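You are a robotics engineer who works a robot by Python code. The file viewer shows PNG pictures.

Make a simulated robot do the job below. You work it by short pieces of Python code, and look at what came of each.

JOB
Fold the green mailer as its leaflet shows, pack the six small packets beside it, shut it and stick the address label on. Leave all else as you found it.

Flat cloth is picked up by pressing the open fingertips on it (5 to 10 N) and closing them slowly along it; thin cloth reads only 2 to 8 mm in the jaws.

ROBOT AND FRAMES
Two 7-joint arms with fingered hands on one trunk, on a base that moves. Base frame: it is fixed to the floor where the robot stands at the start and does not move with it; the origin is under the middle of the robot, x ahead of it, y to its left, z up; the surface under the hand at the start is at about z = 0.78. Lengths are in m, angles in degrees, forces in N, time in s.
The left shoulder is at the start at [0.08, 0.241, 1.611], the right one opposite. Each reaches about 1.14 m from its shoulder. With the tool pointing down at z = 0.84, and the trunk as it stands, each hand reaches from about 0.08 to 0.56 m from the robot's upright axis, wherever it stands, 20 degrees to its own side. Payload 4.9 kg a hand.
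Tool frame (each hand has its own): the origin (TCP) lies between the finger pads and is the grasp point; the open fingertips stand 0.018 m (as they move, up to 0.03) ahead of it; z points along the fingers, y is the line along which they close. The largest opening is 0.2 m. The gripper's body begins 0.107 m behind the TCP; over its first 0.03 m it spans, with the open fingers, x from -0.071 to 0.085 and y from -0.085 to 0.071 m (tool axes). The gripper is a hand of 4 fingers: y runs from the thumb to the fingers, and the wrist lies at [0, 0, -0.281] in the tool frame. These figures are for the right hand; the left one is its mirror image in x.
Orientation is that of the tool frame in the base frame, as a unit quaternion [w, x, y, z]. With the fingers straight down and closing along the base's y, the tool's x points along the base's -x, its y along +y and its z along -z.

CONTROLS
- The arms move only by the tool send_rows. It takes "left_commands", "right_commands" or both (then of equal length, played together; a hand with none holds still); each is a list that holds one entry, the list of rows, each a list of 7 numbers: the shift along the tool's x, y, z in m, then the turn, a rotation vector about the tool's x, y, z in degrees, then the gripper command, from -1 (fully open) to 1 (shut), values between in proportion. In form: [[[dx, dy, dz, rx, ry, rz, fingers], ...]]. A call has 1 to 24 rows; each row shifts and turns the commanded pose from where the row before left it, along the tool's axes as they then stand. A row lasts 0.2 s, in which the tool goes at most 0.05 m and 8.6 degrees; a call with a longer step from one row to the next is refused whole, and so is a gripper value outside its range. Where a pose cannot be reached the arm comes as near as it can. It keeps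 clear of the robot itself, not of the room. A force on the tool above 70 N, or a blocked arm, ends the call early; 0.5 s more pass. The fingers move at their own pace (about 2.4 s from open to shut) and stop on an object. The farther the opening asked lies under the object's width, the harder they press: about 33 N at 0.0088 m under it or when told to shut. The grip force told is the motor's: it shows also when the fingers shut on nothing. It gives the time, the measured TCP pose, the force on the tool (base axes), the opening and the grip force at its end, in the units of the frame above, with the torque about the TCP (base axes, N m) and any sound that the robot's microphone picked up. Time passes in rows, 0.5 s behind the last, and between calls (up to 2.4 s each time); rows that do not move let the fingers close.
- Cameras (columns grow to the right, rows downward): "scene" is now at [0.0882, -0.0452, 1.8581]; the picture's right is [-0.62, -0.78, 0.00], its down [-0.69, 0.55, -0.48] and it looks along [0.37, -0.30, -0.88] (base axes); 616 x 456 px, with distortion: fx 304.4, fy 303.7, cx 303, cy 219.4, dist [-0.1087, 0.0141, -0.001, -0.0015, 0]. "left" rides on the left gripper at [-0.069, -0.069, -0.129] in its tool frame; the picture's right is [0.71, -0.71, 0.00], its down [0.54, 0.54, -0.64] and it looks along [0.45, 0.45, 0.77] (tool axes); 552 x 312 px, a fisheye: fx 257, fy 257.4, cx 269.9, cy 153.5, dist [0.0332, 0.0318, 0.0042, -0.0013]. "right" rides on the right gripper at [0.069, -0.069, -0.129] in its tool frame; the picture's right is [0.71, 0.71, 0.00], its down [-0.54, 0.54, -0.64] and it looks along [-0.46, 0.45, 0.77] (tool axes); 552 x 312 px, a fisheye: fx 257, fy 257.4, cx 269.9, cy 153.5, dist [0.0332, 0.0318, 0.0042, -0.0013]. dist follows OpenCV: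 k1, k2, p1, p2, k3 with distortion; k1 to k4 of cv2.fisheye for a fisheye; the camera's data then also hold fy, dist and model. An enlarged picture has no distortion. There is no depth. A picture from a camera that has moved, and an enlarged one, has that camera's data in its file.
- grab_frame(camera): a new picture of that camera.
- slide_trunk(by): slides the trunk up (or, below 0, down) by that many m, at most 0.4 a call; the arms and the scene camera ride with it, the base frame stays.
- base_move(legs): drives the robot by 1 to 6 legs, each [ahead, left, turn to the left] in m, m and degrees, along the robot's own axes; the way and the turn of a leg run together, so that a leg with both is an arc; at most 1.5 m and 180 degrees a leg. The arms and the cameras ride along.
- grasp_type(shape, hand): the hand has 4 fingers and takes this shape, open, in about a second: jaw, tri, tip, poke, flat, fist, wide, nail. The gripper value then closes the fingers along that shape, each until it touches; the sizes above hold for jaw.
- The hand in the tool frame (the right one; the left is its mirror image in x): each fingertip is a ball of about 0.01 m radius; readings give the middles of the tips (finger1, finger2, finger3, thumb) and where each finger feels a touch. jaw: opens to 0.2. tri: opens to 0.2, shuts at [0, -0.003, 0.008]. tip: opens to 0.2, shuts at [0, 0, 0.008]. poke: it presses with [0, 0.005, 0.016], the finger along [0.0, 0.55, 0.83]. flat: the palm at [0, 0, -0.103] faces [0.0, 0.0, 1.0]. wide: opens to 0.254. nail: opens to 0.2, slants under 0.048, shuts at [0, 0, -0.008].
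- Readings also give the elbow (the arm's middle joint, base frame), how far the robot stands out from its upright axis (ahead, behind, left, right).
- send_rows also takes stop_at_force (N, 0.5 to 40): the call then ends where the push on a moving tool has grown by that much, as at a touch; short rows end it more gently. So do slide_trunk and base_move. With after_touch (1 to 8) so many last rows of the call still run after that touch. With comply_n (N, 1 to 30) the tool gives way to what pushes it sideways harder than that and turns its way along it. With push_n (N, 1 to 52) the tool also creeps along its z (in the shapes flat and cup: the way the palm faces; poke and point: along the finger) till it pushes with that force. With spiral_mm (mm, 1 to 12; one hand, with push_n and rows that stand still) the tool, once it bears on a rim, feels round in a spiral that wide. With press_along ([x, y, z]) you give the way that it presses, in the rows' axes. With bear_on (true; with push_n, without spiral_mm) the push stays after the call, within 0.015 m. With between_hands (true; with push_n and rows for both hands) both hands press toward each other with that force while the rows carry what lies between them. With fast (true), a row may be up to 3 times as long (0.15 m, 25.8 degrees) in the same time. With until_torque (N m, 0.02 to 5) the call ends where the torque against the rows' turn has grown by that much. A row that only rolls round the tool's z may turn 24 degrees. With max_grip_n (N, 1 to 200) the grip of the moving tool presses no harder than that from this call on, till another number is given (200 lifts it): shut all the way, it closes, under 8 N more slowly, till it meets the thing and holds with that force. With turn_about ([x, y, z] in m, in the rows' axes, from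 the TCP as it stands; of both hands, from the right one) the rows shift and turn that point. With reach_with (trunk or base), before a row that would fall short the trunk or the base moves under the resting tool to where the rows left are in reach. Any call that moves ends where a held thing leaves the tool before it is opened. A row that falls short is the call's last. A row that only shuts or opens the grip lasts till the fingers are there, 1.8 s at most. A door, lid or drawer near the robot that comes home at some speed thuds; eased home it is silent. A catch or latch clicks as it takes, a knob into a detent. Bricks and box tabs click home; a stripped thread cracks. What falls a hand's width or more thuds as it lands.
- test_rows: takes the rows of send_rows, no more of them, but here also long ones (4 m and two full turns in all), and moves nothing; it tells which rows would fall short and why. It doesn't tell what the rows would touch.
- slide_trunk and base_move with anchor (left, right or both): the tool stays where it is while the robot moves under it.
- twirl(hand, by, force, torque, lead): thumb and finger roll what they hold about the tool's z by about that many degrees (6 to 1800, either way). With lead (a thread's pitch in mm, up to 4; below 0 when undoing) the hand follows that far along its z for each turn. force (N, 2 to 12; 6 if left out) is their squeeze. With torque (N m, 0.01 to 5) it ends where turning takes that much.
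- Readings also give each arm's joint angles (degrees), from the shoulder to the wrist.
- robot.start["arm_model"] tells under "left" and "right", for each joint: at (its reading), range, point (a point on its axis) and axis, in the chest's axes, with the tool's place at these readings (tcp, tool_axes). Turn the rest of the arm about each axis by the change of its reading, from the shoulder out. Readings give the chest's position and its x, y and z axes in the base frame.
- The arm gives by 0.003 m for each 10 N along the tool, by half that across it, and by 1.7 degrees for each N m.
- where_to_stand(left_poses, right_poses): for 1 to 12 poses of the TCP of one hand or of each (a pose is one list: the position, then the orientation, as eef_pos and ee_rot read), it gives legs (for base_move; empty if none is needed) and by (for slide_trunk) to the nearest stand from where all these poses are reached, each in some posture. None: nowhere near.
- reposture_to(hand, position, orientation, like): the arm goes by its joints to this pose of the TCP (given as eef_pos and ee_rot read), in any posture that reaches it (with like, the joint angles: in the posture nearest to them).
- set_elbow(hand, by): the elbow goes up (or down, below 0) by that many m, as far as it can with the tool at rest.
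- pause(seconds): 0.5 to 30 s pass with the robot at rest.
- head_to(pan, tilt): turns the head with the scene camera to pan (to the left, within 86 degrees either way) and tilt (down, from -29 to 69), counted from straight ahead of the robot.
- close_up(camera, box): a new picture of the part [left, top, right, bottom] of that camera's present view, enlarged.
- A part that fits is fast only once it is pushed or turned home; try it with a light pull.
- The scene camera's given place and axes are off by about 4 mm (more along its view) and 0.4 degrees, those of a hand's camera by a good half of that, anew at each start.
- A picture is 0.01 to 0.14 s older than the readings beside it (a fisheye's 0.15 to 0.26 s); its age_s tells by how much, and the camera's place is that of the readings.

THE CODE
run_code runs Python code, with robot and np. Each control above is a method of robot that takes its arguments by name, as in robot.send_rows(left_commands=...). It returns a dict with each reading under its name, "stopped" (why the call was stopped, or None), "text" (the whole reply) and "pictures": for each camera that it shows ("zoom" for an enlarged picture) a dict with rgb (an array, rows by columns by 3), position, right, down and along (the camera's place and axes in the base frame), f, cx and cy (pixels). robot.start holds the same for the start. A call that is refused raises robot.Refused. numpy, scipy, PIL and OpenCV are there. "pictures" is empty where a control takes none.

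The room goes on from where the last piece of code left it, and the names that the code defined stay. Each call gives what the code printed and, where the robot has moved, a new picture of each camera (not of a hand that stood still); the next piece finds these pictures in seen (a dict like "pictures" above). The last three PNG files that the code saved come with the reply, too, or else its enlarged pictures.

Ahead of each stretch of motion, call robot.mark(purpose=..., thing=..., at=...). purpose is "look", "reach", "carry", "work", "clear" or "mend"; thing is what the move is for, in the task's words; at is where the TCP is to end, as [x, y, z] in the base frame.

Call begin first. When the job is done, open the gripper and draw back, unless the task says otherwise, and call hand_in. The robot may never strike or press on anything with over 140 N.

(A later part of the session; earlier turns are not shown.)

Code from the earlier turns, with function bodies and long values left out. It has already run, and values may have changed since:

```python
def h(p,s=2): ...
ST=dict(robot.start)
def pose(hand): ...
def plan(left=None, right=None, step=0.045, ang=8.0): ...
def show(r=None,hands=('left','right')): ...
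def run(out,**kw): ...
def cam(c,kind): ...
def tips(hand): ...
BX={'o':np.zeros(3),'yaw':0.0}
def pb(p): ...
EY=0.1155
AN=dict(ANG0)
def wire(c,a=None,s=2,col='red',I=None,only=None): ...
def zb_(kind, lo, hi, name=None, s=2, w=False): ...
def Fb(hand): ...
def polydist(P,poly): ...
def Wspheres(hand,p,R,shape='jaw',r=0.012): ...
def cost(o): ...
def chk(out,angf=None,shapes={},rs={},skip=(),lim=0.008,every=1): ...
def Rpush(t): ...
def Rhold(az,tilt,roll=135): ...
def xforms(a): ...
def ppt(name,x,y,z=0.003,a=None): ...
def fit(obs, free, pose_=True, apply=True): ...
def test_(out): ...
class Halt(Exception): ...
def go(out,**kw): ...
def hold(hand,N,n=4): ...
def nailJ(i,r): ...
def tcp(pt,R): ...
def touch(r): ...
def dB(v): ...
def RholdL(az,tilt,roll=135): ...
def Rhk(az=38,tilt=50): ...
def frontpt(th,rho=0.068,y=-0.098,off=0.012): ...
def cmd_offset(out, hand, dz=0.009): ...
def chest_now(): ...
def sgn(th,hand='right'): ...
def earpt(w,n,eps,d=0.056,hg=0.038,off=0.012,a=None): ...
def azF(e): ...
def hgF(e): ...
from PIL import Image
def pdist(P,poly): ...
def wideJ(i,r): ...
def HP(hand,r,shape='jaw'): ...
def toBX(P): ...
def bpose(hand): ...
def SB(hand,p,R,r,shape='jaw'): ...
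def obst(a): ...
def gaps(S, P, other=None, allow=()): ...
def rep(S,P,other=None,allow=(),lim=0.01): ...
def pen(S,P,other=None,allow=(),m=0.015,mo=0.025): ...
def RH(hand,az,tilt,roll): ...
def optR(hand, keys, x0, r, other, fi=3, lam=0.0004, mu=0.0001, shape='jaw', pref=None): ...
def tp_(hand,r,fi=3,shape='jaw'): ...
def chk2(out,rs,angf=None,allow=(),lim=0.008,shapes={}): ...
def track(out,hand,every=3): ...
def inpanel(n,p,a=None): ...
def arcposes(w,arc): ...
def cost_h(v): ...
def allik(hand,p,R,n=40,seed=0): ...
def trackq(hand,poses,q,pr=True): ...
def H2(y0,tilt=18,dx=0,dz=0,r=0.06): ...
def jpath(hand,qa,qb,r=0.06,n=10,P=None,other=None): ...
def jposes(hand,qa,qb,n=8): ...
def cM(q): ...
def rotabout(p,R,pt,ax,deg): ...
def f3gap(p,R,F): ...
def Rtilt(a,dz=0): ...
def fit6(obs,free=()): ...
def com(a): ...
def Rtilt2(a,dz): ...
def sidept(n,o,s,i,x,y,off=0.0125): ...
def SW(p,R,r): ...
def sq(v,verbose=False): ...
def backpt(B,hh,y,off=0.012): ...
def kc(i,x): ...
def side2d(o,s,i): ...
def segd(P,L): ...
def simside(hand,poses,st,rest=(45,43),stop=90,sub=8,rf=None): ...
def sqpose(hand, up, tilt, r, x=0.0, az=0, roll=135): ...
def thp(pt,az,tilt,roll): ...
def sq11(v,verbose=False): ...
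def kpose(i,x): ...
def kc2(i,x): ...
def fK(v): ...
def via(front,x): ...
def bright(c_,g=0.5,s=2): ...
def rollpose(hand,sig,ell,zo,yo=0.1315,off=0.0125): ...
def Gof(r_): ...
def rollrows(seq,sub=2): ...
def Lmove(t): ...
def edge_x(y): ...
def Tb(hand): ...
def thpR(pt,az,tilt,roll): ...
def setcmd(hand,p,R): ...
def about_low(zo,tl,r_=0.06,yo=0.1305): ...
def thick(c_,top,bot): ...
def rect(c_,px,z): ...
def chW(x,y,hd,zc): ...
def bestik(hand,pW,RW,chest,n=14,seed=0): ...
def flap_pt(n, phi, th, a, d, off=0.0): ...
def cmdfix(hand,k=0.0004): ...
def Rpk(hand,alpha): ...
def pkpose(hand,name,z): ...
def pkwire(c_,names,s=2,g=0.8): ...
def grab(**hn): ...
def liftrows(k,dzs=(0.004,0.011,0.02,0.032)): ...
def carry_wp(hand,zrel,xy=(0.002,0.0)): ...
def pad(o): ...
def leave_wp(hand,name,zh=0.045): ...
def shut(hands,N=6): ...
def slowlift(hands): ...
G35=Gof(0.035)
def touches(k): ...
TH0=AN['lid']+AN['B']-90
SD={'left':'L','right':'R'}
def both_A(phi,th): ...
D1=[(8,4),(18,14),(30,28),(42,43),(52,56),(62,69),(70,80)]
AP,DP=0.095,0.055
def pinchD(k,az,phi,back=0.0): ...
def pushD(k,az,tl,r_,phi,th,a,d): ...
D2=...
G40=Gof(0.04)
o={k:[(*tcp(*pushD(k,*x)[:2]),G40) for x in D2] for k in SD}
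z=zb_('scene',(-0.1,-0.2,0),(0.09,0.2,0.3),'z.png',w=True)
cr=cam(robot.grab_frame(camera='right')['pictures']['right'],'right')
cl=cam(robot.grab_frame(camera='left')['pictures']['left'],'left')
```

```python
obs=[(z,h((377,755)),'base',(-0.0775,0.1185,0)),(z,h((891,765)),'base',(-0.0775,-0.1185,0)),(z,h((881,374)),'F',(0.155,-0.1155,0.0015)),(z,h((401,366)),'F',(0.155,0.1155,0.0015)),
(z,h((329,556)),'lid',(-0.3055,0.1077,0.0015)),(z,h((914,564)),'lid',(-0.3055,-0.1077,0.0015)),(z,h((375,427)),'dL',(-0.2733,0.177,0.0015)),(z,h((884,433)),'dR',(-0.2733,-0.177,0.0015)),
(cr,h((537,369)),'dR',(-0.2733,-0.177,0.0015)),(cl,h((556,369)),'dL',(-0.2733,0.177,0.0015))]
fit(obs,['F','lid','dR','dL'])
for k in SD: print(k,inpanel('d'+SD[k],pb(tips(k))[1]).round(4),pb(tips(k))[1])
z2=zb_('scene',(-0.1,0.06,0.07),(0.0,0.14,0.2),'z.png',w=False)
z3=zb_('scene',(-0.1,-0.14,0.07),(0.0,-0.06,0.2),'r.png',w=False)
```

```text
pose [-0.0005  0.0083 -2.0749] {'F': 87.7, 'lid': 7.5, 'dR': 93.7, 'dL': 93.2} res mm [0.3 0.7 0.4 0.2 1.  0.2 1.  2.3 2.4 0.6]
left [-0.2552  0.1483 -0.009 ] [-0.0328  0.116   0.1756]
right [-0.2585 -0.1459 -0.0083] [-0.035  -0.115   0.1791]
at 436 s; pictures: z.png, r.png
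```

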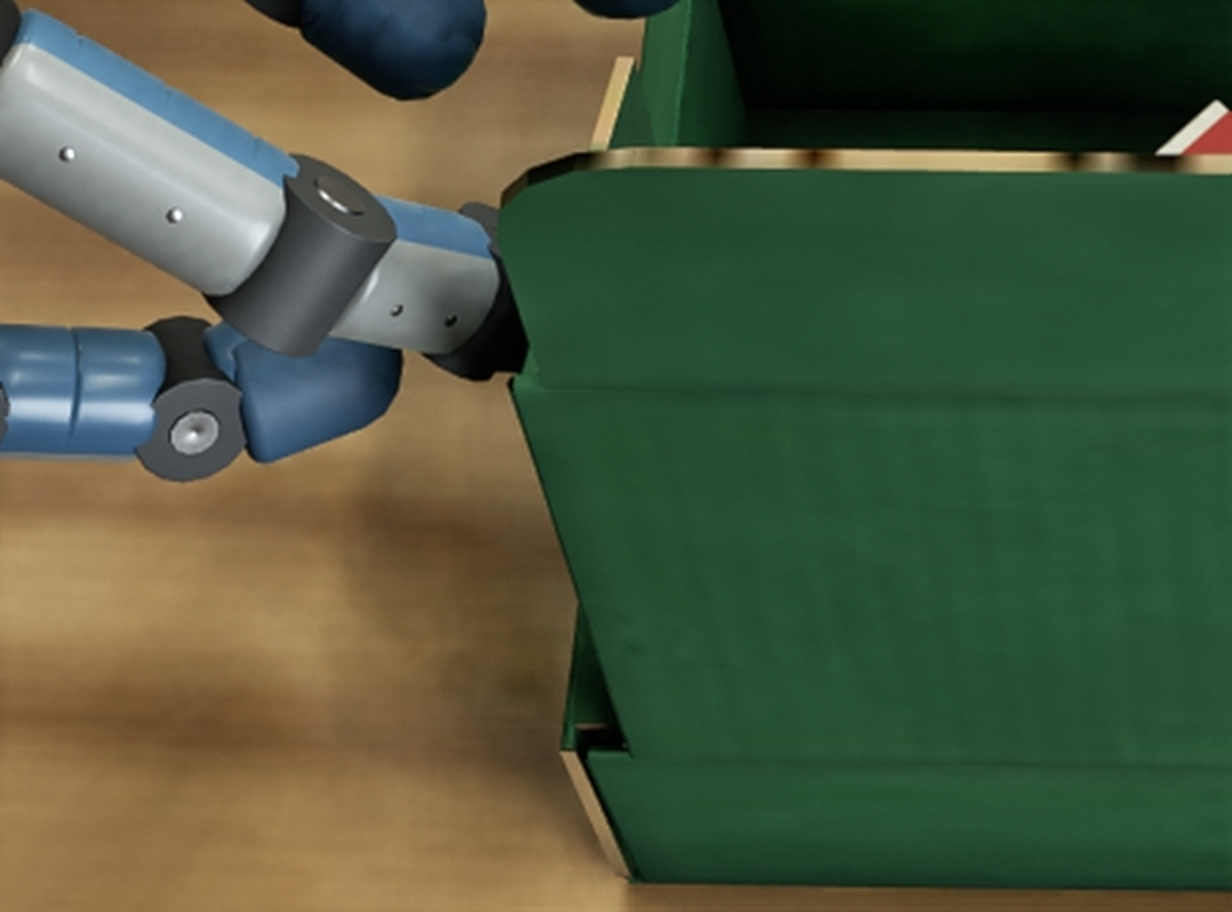

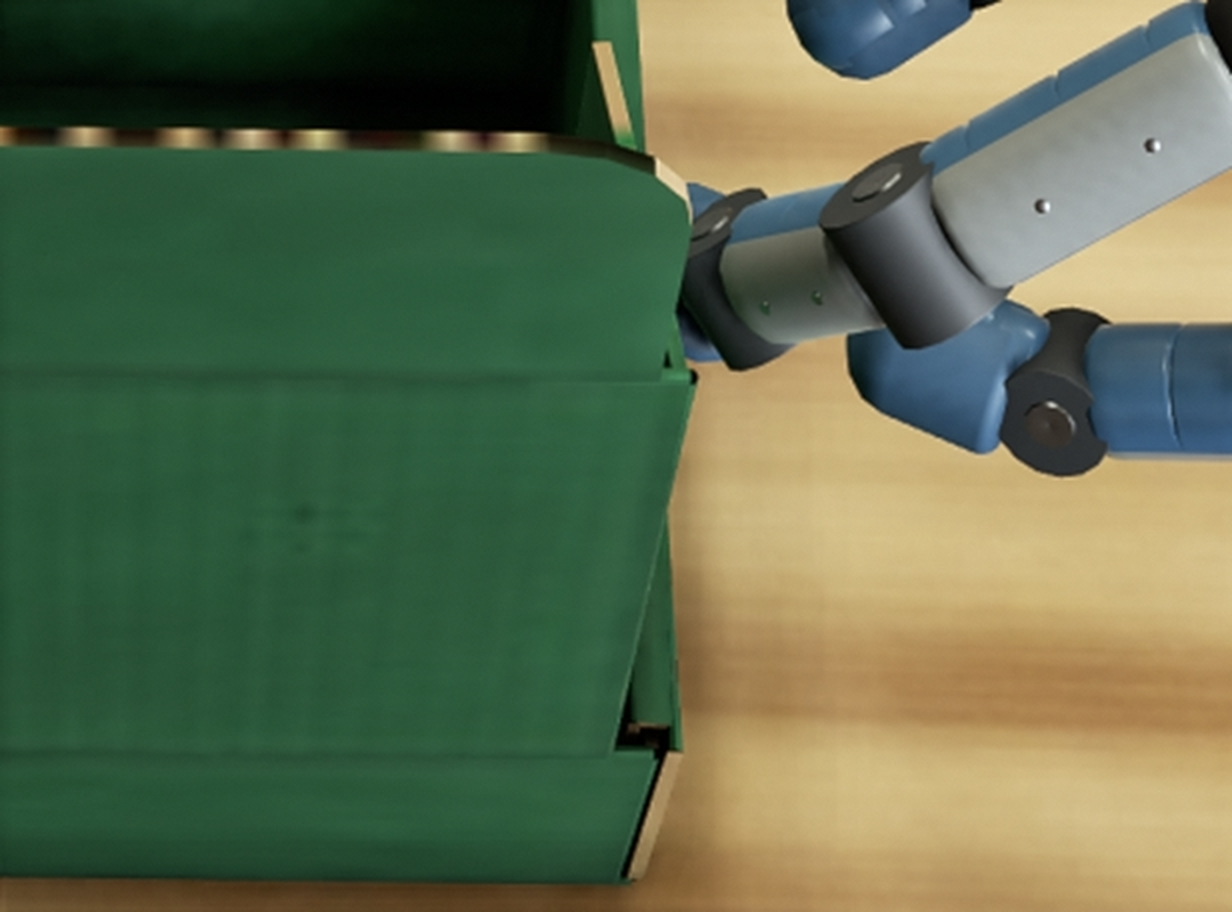

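```python
for k in SD: setcmd(k,*o[k][-1][:2])
D3=[(6,45,0.04,102.5,th,0.1,0.038) for th in(5,8,13,18,23,28,33)]
o={k:[(*tcp(*pushD(k,*x)[:2]),G40) for x in D3] for k in SD}
chk2(o,{k:0.04 for k in SD},angf=lambda i:both_A(99,D3[i][4]),allow=[('dL',1),('dR',1)],lim=0.006)
robot.mark(purpose='work',thing='lid of the mailer (dust flaps into the box)',at=o['right'][-1][0].tolist())
r=go(o)
AN.update(both_A(97,33))
for k in SD: print(k,inpanel('d'+SD[k],pb(tips(k))[1]).round(4),pb(tips(k))[1],Fb(k))
z=zb_('scene',(-0.1,-0.2,0),(0.09,0.2,0.3),'z.png',w=True)
cr=cam(robot.grab_frame(camera='right')['pictures']['right'],'right');wire(cr,I=bright(cr,0.7)).save('r.png')
cl=cam(robot.grab_frame(camera='left')['pictures']['left'],'left');wire(cl,I=bright(cl,0.6)).save('l.png')
```

```text
left err mm [ 0.  -2.7 -1.4] deg 0.45
right err mm [ 0.8  3.  -0.4] deg 0.46
left p [ 0.5997 -0.7625  0.9065] F [-0.3, -0.2, -0.3] T [0.06, -0.02, -0.05] w 0.0589 0.0 q [77.1, 63.6, -117.4, 112.7, 97.2, -54.5, -114.6] el [0.6871, -1.2913, 1.2159]
right p [ 0.7039 -0.5122  0.9075] F [-0.2, 0.3, 0.6] T [-0.06, -0.02, 0.04] w 0.0606 0.1 q [67.8, 73.3, -124.7, 115.2, 101.7, -37.4, -109.3] el [1.0845, -0.1228, 1.2818]
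  > left_touch: [-, [0.0049, 0.0661, -0.0018], -, -]
  > right_touch: [-, [-0.0066, 0.0678, -0.003], -, -]
left [-0.2543  0.1464 -0.0079] [0.0051 0.1123 0.1408] [ 0.1984  0.301  -0.3   ]
right [-0.2572 -0.1442 -0.0068] [ 0.0048 -0.1115  0.1445] [ 0.301  -0.1984  0.6   ]
at 438 s; pictures: scene, right, left, z.png, r.png, l.png
```

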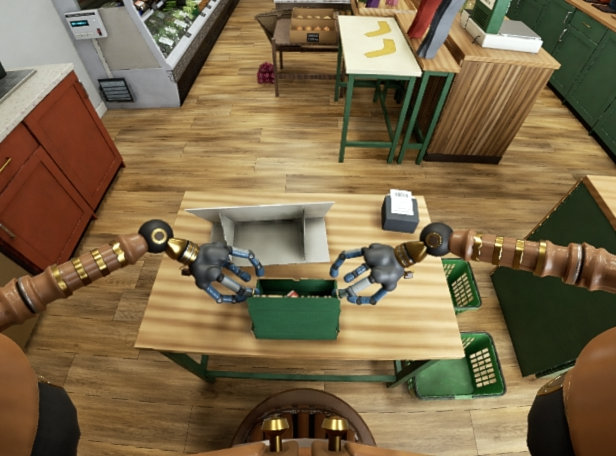

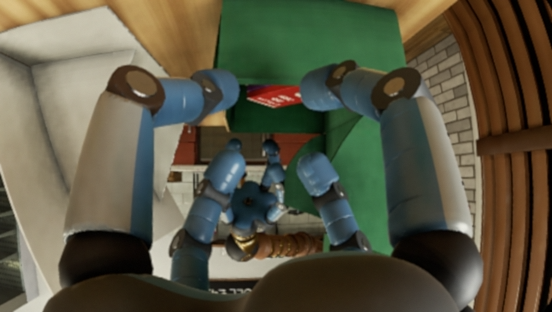

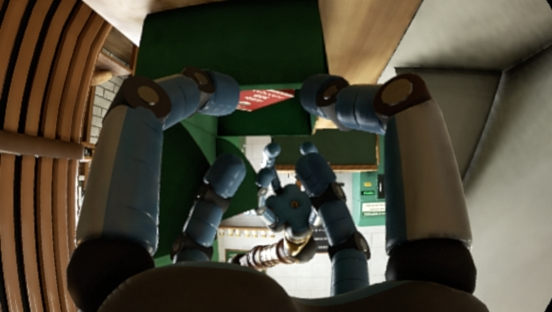

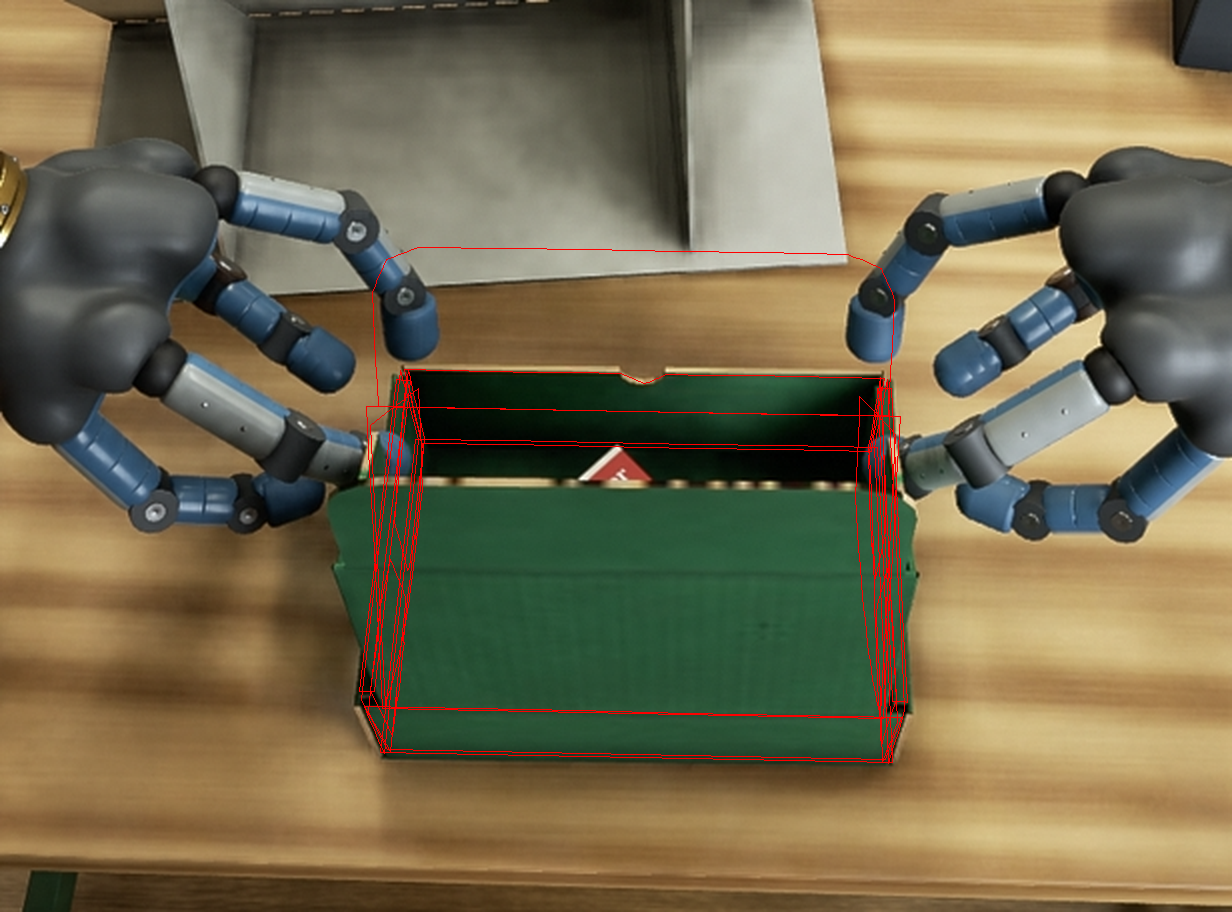

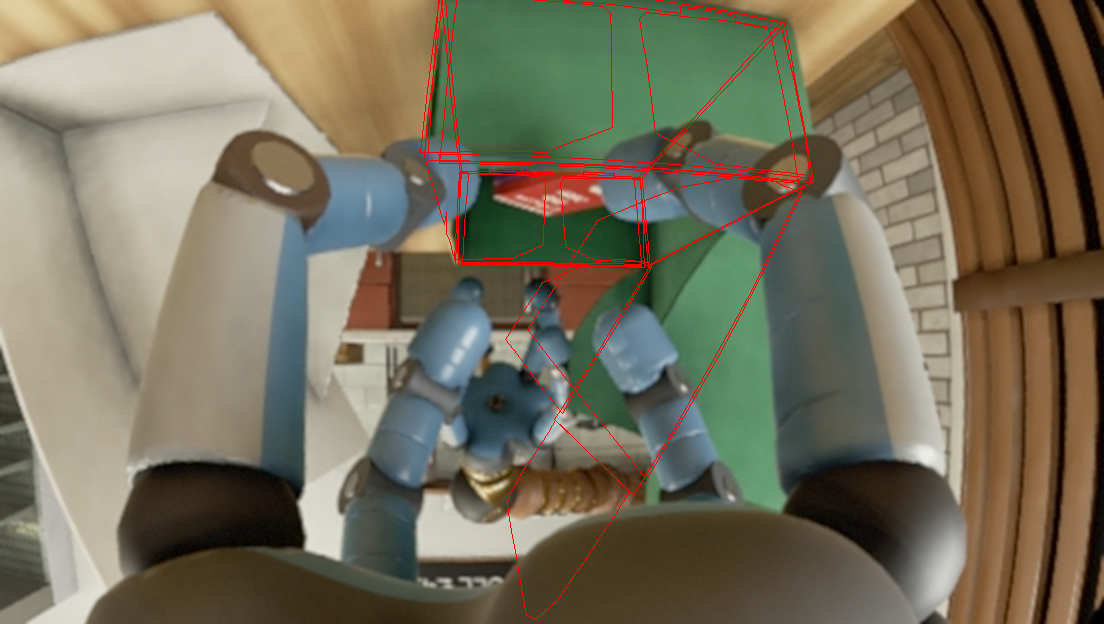

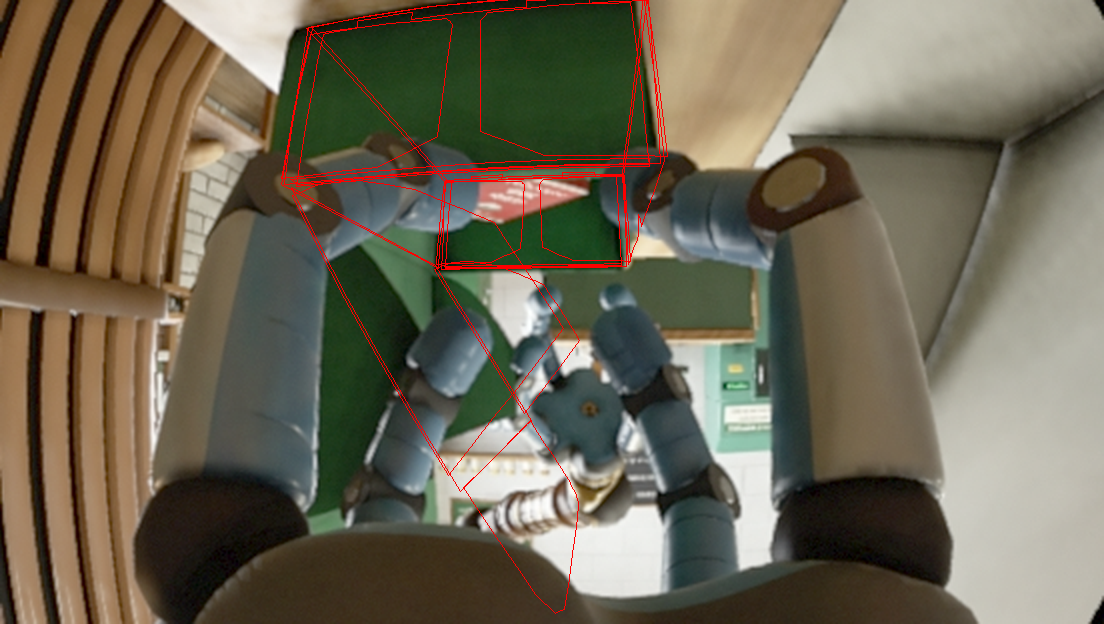

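```python
AN.update(both_A(88,3))
fit([(z,h((332,565)),'lid',(-0.3055,0.1077,0.0015)),(z,h((917,573)),'lid',(-0.3055,-0.1077,0.0015)),(z,h((376,433)),'dL',(-0.2733,0.177,0.0015)),(z,h((894,438)),'dR',(-0.2733,-0.177,0.0015)),(z,h((381,755)),'base',(-0.0775,0.1185,0)),(z,h((893,765)),'base',(-0.0775,-0.1185,0)),(z,h((884,375)),'F',(0.155,-0.1155,0.0015)),(z,h((404,366)),'F',(0.155,0.1155,0.0015))],['F','lid','dR','dL'])
HH=ppt('B',-0.156,0,0.0015);print(HH)
R52=0.052;G52=Gof(R52)
def lidD(k,phi,th,a=0.088,d=0.052,du=0.0,dx=0.0):
    P_,A=flap_pt(SD[k],phi,0,a,d,0.011);sg=1 if k=='left' else -1;R=RH(k,0,55,107)
    p=P_+[dx,sg*du,0]-R@tp_(k,R52,2);return rotabout(p,R,HH,[0,1,0],th)
for phi,th in[(99,3),(99,15),(99,30),(99,42),(99,50)]:
    S={k:SB(k,*lidD(k,phi,th),R52) for k in SD};A=both_A(phi-2,th)
    print(th,rep(S['right'],obst(A),S['left'],[],0.02),'f2',inpanel('lid',S['right'][33,:3],A).round(4),S['right'][[15,33,51,69],:3].round(3).tolist())
for k in SD: Q=trackq(k,[tcp(*lidD(k,99,0,du=0.065))]+[tcp(*lidD(k,99,t)) for t in(0,15,30,50)],np.array(ST[k+'_joint angles'],float))
```

```text
pose [-0.0003  0.0084 -1.9346] {'F': 87.5, 'lid': 6.4, 'dR': 91.3, 'dL': 92.6} res mm [1.1 0.3 0.6 1.8 0.4 0.9 0.5 0.4]
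[-0.0816  0.      0.0799]
3 {'lid': (-1, 'f2'), 'tuck': (5, 'f2'), 'dR': (-4, 'f3')} f2 [-0.2723 -0.0906 -0.0104] [[-0.125, -0.128, 0.145], [-0.087, -0.091, 0.197], [-0.024, -0.11, 0.165], [-0.061, -0.148, 0.114]]
15 {'lid': (-1, 'f2'), 'tuck': (5, 'f2'), 'dR': (-4, 'f3')} f2 [-0.2723 -0.0906 -0.0104] [[-0.11, -0.128, 0.153], [-0.063, -0.091, 0.195], [-0.008, -0.11, 0.151], [-0.055, -0.148, 0.109]]
30 {'lid': (-1, 'f2'), 'tuck': (5, 'f2'), 'dR': (-4, 'f3')} f2 [-0.2723 -0.0906 -0.0104] [[-0.09, -0.128, 0.158], [-0.034, -0.091, 0.187], [0.008, -0.11, 0.13], [-0.048, -0.148, 0.101]]
42 {'lid': (-1, 'f2'), 'tuck': (5, 'f2'), 'oR': (17, 'f3'), 'sR': (16, 'f3'), 'iR': (16, 'f3'), 'dR': (-4, 'f3')} f2 [-0.2723 -0.0906 -0.0104] [[-0.074, -0.128, 0.158], [-0.013, -0.091, 0.174], [0.017, -0.11, 0.11], [-0.045, -0.148, 0.093]]
50 {'lid': (-1, 'f2'), 'tuck': (5, 'f2'), 'eFR': (10, 'f3'), 'oR': (4, 'f3'), 'sR': (2, 'f3'), 'iR': (2, 'f3'), 'dR': (-4, 'f3')} f2 [-0.2723 -0.0906 -0.0104] [[-0.063, -0.128, 0.156], [-0.0, -0.091, 0.164], [0.02, -0.11, 0.096], [-0.043, -0.148, 0.088]]
[  99.   69. -128.  123.  108.  -51. -100.] 0.0 0.0 el [-0.41  0.63  0.47]
[  94.   66. -130.  127.   99.  -45.  -90.] 0.0 0.0 el [-0.37  0.62  0.45]
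[  86.   66. -125.  119.  109.  -52.  -82.] 0.0 0.0 el [-0.31  0.61  0.44]
[  78.   64. -122.  109.  119.  -60.  -76.] 0.0 0.0 el [-0.26  0.6   0.44]
[  69.   61. -120.   94.  130.  -72.  -70.] 0.0 0.0 el [-0.2   0.56  0.42]
[  89.   77. -136.  126.  113.  -33. -100.] 0.0 0.0 el [-0.32 -0.69  0.52]
[  80.   76. -138.  129.  103.  -23.  -86.] 0.0 0.0 el [-0.25 -0.68  0.52]
[  76.   74. -132.  121.  116.  -36.  -83.] 0.0 0.0 el [-0.22 -0.66  0.5 ]
[  71.   71. -128.  112.  127.  -47.  -79.] 0.0 0.0 el [-0.19 -0.64  0.48]
[  63.   66. -126.   97.  139.  -61.  -74.] 0.0 0.0 el [-0.15 -0.6   0.45]
at 438 s; pictures: none, as the robot has not moved
```

```python
def lidD(k,phi,th,a=0.097,d=0.052,du=0.0,dx=0.0):
    P_,A=flap_pt(SD[k],phi,0,a,d,0.011);sg=1 if k=='left' else -1;R=RH(k,0,55,107)
    p=P_+[dx,sg*du,0]-R@tp_(k,R52,2);return rotabout(p,R,HH,[0,1,0],th)
wp={}
for k in SD:
    sg=1 if k=='left' else -1;p,R=bpose(k)
    wp[k]=[(*tcp(p+[0.002,sg*0.03,0.006],R),G40,0.02),(*tcp(p+[-0.012,sg*0.066,0.02],RH(k,4,50,124)),G52,0.025),(*tcp(*lidD(k,100,0,du=0.072,dx=0.012)),G52,0.03),(*tcp(*lidD(k,100,0,du=0.058,dx=-0.002)),G52,0.02)]
o=plan(**wp);n=len(o['left']);print(n)
chk2(o,{k:(lambda i:0.04 if i<2 else R52) for k in SD},angf=lambda i:both_A([78,62][i] if i<2 else 52,3),lim=0.008)
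robot.mark(purpose='mend',thing='dust flaps and lid (new grip)',at=o['right'][-1][0].tolist())
r=go(o)
AN.update(both_A(55,3))
z=zb_('scene',(-0.1,-0.2,0),(0.09,0.2,0.3),'z.png',w=True)
cr=cam(robot.grab_frame(camera='right')['pictures']['right'],'right');wire(cr,I=bright(cr,0.7)).save('r.png')
cl=cam(robot.grab_frame(camera='left')['pictures']['left'],'left');wire(cl,I=bright(cl,0.6)).save('l.png')
```

```text
9
0 [('left', {'dL': (4, 'f2')}), ('right', {'dR': (5, 'f2')})]
2 [('left', {'dL': (5, 'f2')}), ('right', {'dR': (6, 'f2')})]
4 [('left', {'dL': (4, 'f2')}), ('right', {'dR': (5, 'f2')})]
8 [('left', {'dL': (6, 'f3')}), ('right', {'dR': (6, 'f3')})]
left err mm [ 4.   2.1 -2.2] deg 0.51
right err mm [2.4 2.4 1.5] deg 0.19
left p [ 0.6923 -0.8494  0.9468] F [-0.3, 0.4, -0.5] T [0.0, 0.01, -0.04] w 0.0823 0.2 q [99.6, 70.0, -129.2, 125.5, 106.5, -49.1, -98.4] el [0.8207, -1.3868, 1.2534]
right p [ 0.8322 -0.512   0.9505] F [0.2, 0.2, -0.1] T [-0.01, 0.02, -0.03] w 0.0835 0.0 q [89.0, 77.8, -135.7, 128.8, 110.5, -31.8, -96.9] el [1.246, -0.1329, 1.3071]
at 441 s; pictures: scene, right, left, z.png, r.png, l.png
```

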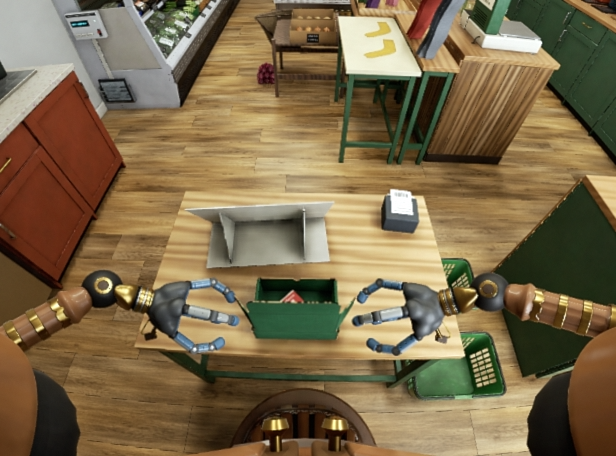

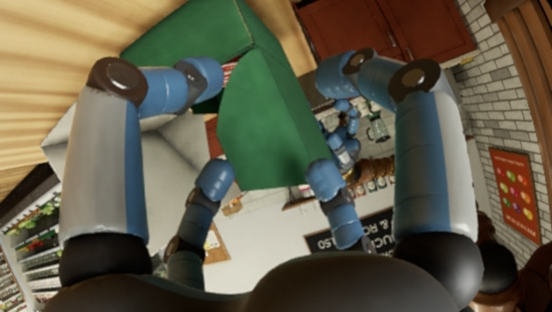

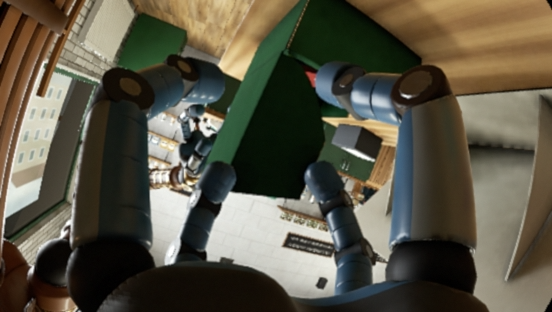

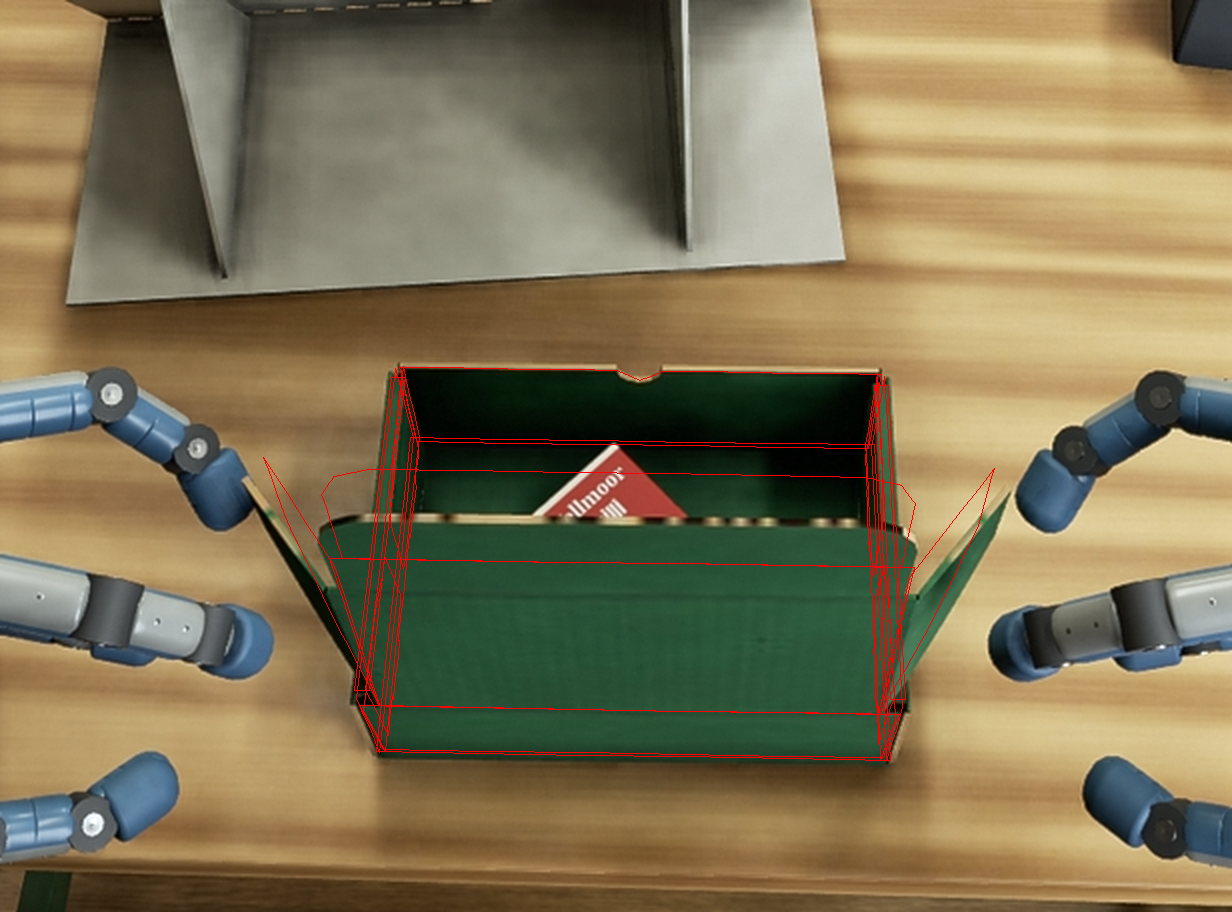

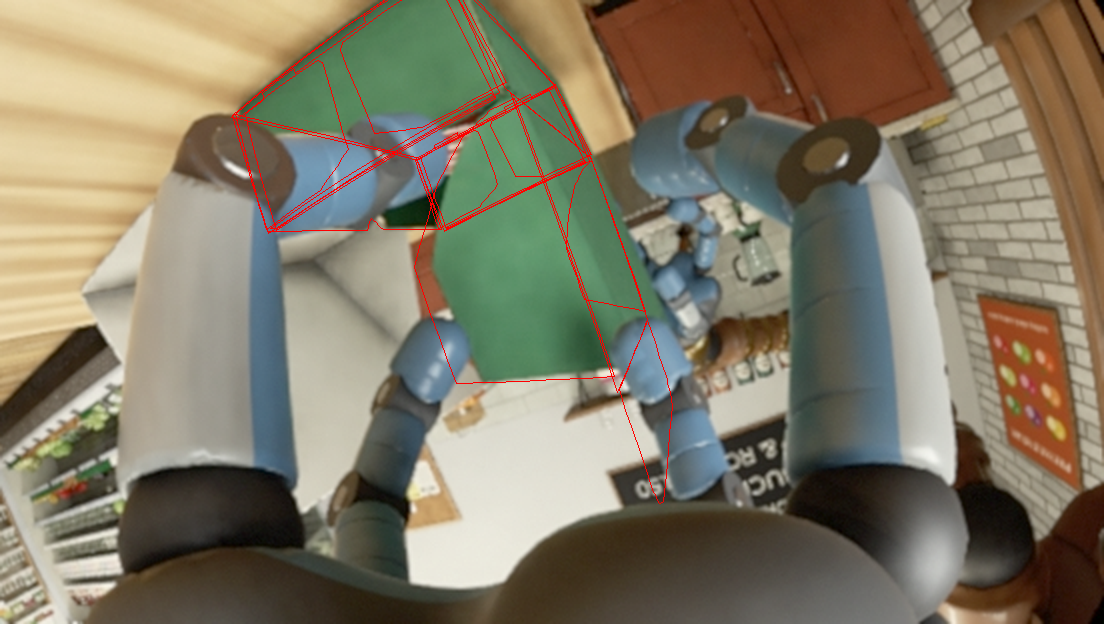

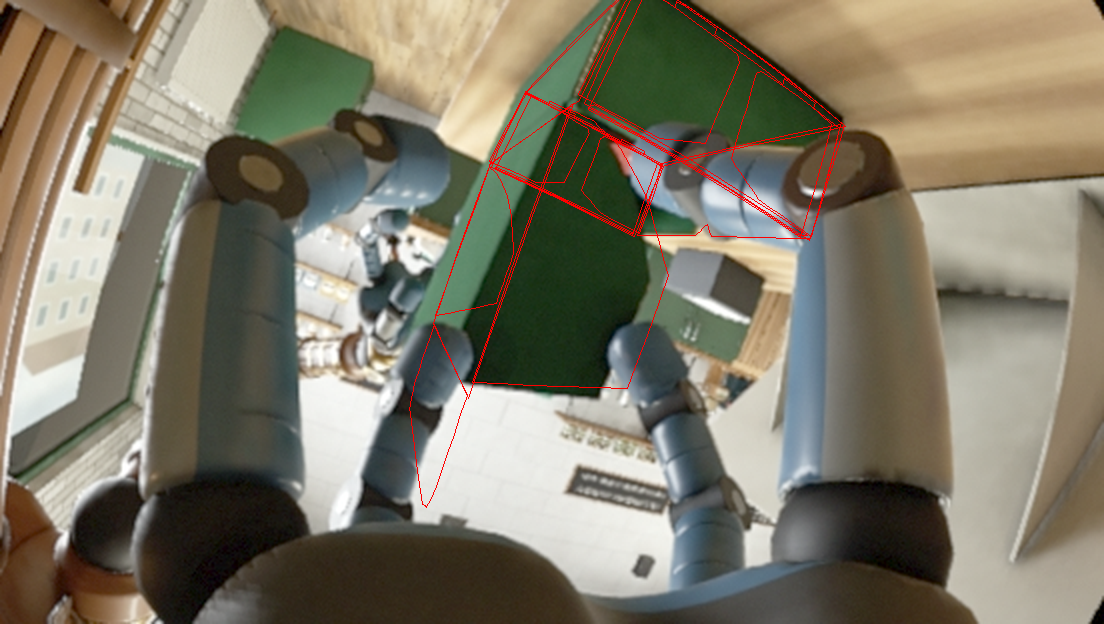

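```python
import inspect
print(AN,BX,HH,SD)
show()
for k in ('left','right'): print(k,pb(tips(k)).round(4).tolist())
c=cam(robot.grab_frame(camera='scene')['pictures']['scene'],'scene')
Image.fromarray(c['rgb']).resize((1232,912),Image.LANCZOS).save('a.png')
z=zb_('scene',(-0.14,-0.22,0),(0.10,0.22,0.32),'b.png',s=2)
```

```text
{'F': 87.51507832618846, 'B': 87, 'eFL': 90, 'eFR': 90, 'eBL': 90, 'eBR': 90, 'oL': 90, 'oR': 90, 'sL': 90, 'sR': 90, 'iL': 90, 'iR': 90, 'lid': 6, 'dL': 55, 'dR': 55, 'tuck': 0} {'o': array([-0.0003,  0.0084,  0.    ]), 'yaw': np.float64(-1.9346174574831019)} [-0.0816  0.      0.0799] {'left': 'L', 'right': 'R'}
left p [ 0.6923 -0.8494  0.9468] F [-0.3, 0.4, -0.5] T [0.0, 0.01, -0.04] w 0.0823 0.2 q [99.6, 70.0, -129.2, 125.5, 106.5, -49.1, -98.4] el [0.8207, -1.3868, 1.2534]
right p [ 0.8322 -0.512   0.9505] F [0.2, 0.2, -0.1] T [-0.01, 0.02, -0.03] w 0.0835 0.0 q [89.0, 77.8, -135.7, 128.8, 110.5, -31.8, -96.9] el [1.246, -0.1329, 1.3071]
left [[-0.1318, 0.181, 0.15], [-0.0984, 0.143, 0.2022], [-0.0341, 0.1648, 0.1751], [-0.0677, 0.2016, 0.1212]]
right [[-0.1303, -0.1881, 0.1545], [-0.097, -0.1505, 0.2064], [-0.0321, -0.17, 0.1784], [-0.0661, -0.2078, 0.1254]]
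at 441 s; pictures: a.png, b.png
```

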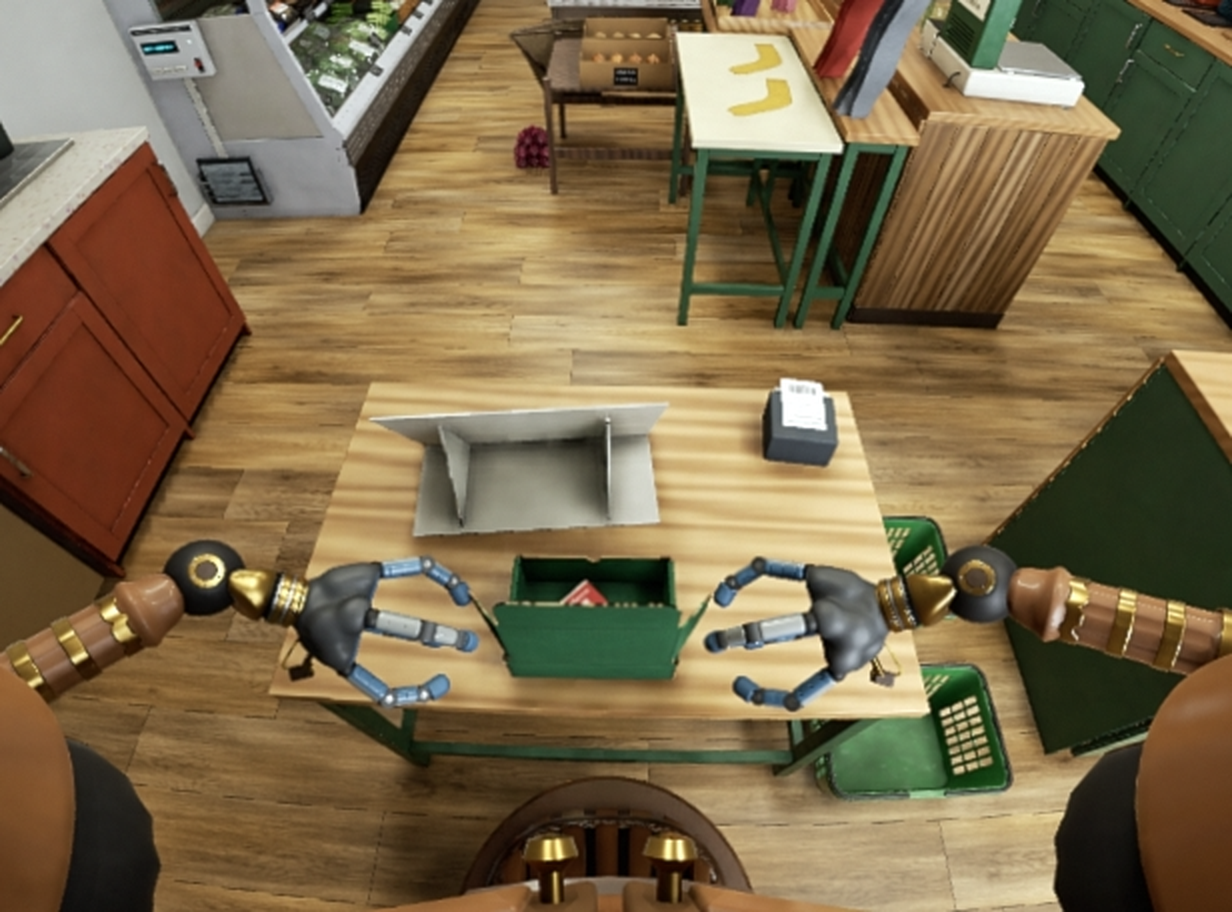

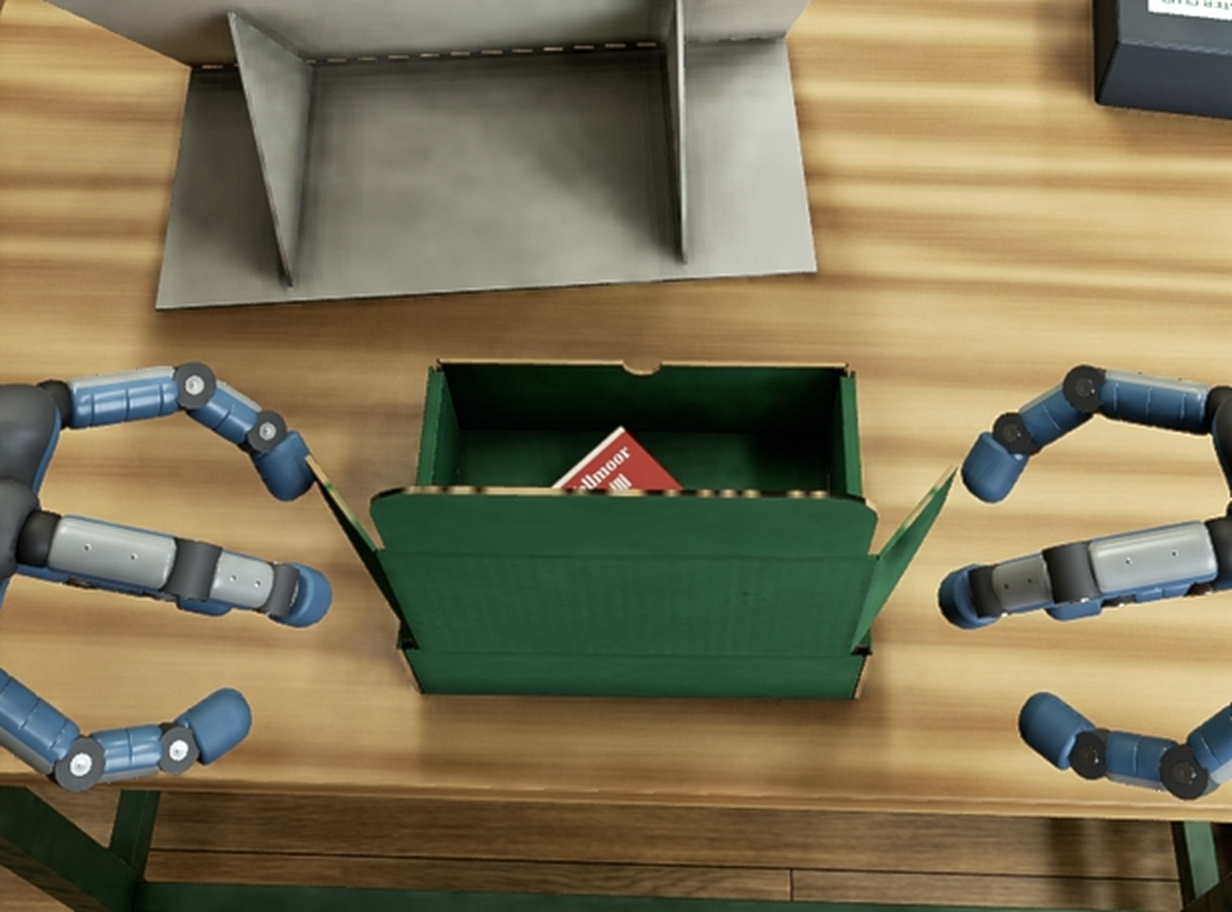

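```python
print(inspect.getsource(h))
obs=[(z,h((381,551)),'lid',(-0.3055,0.1077,0.0015)),(z,h((877,556)),'lid',(-0.3055,-0.1077,0.0015)),(z,h((308,457)),'dL',(-0.2733,0.177,0.0015)),(z,h((957,470)),'dR',(-0.2733,-0.177,0.0015)),
(z,h((438,361)),'F',(0.155,EY,0.0015)),(z,h((848,367)),'F',(0.155,-EY,0.0015)),(z,h((410,491)),'tuck',(-0.3778,0.084,0.0015)),(z,h((832,494)),'tuck',(-0.3778,-0.084,0.0015))]
fit(obs,['lid','dL','dR','tuck'],pose_=False)
wire(z).save('a.png')
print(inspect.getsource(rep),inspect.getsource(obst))
```

```text
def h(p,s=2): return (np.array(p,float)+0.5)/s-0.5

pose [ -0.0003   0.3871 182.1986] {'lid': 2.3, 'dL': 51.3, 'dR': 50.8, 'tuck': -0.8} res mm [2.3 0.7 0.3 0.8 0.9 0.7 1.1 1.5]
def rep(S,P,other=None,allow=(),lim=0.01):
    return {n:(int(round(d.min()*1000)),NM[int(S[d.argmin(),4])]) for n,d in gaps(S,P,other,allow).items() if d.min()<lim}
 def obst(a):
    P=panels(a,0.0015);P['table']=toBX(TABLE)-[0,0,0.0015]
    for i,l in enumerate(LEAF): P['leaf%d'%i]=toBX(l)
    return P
at 441 s; pictures: a.png
```

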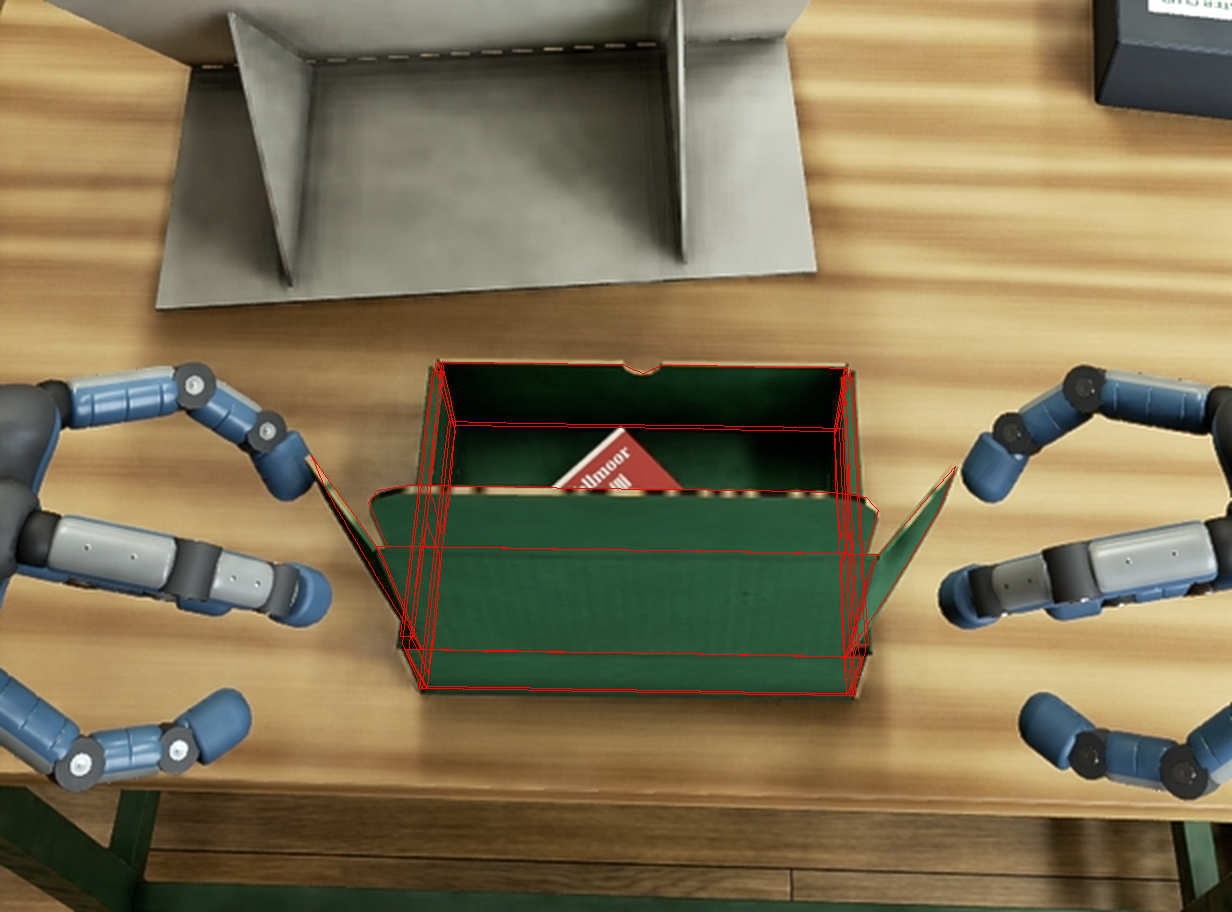

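```python
for k in ('left','right'): setcmd(k,*o[k][-1][:2])
wp={k:[(*tcp(*lidD(k,100,0,du=0.050,dx=-0.008)),G52,0.01),(*tcp(*lidD(k,100,0,du=0.022,dx=-0.006)),G52,0.012),(*tcp(*lidD(k,101,0,du=0.0,dx=-0.001)),G52,0.010),(*tcp(*lidD(k,101,2)),G52,0.010)] for k in ('left','right')}
o2=plan(**wp)
print(len(o2['left']))
track(o2,'left',3);track(o2,'right',3)
chk2(o2,{'left':R52,'right':R52},allow=('dL','dR'),lim=0.006)
```

```text
8
0 [  99.   70. -129.  126.  106.  -49.  -98.] err 0.0 0.0 elbow [-0.41  0.63  0.47]
3 [  96.   69. -130.  127.  103.  -46.  -93.] err 0.0 0.0 elbow [-0.39  0.62  0.46]
6 [  94.   68. -130.  128.  100.  -44.  -89.] err 0.0 0.0 elbow [-0.37  0.62  0.45]
7 [  92.   67. -129.  127.  101.  -45.  -88.] err 0.0 0.0 elbow [-0.36  0.62  0.45]
0 [  88.   77. -136.  129.  110.  -31.  -96.] err 0.0 0.0 elbow [-0.31 -0.69  0.53]
3 [  84.   77. -137.  130.  105.  -26.  -90.] err 0.0 0.0 elbow [-0.28 -0.69  0.52]
6 [  79.   77. -137.  130.  102.  -23.  -84.] err 0.0 0.0 elbow [-0.25 -0.68  0.52]
7 [  79.   77. -136.  129.  104.  -24.  -84.] err 0.0 0.0 elbow [-0.24 -0.68  0.52]
0 [('left', {'dL': (-2, 'f3')}), ('right', {'dR': (-2, 'f3')})]
1 [('left', {'dL': (-9, 'f3')}), ('right', {'dR': (-10, 'f3')})]
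2 [('left', {'dL': (-13, 'f3')}), ('right', {'dR': (-12, 'f3')})]
3 [('left', {'lid': (4, 'f2'), 'dL': (-12, 'f3')}), ('right', {'lid': (4, 'f2'), 'dR': (-12, 'f3')})]
4 [('left', {'lid': (2, 'f2'), 'dL': (-5, 'f3')}), ('right', {'lid': (2, 'f2'), 'dR': (-5, 'f3')})]
5 [('left', {'lid': (0, 'f2'), 'tuck': (5, 'f2'), 'dL': (1, 'f2')}), ('right', {'lid': (0, 'f2'), 'tuck': (5, 'f2'), 'dR': (1, 'f2')})]
6 [('left', {'lid': (-2, 'f2'), 'tuck': (1, 'f2'), 'dL': (0, 'f2')}), ('right', {'lid': (-2, 'f2'), 'tuck': (1, 'f2'), 'dR': (0, 'f2')})]
7 [('left', {'lid': (-7, 'f2'), 'tuck': (-5, 'f2'), 'dL': (-5, 'f2')}), ('right', {'lid': (-7, 'f2'), 'tuck': (-5, 'f2'), 'dR': (-5, 'f2')})]
at 441 s; pictures: none, as the robot has not moved
```

```python
robot.mark(purpose='work',thing='dust flaps of the green mailer',at=list(map(float,o2['right'][-1][0])))
r=go(o2,stop_at_force=8);o=o2
for k in ('left','right'): print(k,pb(tips(k)).round(4).tolist())
z=zb_('scene',(-0.14,-0.22,0),(0.10,0.22,0.32),'b.png',s=2)
```

```text
left err mm [ 0.7  0.1 -0.4] deg 0.69
right err mm [-0.1  0.3  0.5] deg 0.36
left p [ 0.7071 -0.7951  0.9485] F [-1.7, -1.5, -0.2] T [0.03, -0.02, 0.1] w 0.0831 0.1 q [93.4, 67.8, -129.9, 127.9, 100.2, -44.8, -87.1] el [0.7787, -1.3659, 1.2381]
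right p [ 0.8022 -0.5665  0.9494] F [0.6, 1.1, 1.1] T [0.0, 0.04, -0.05] w 0.0832 0.1 q [78.2, 77.7, -137.3, 130.3, 102.4, -22.5, -82.1] el [1.1671, -0.1178, 1.306]
  > left_touch: [-, -, [0.051, 0.0063, 0.0189], -]
  > right_touch: [-, -, [-0.0516, 0.0046, 0.0209], -]
left [[-0.1251, 0.1249, 0.1536], [-0.0894, 0.0872, 0.2045], [-0.0263, 0.1093, 0.1749], [-0.0622, 0.1458, 0.1223]]
right [[-0.1243, -0.126, 0.1551], [-0.089, -0.0885, 0.2057], [-0.0244, -0.1083, 0.1749], [-0.0612, -0.1461, 0.1239]]
at 444 s; pictures: scene, right, left, b.png
```

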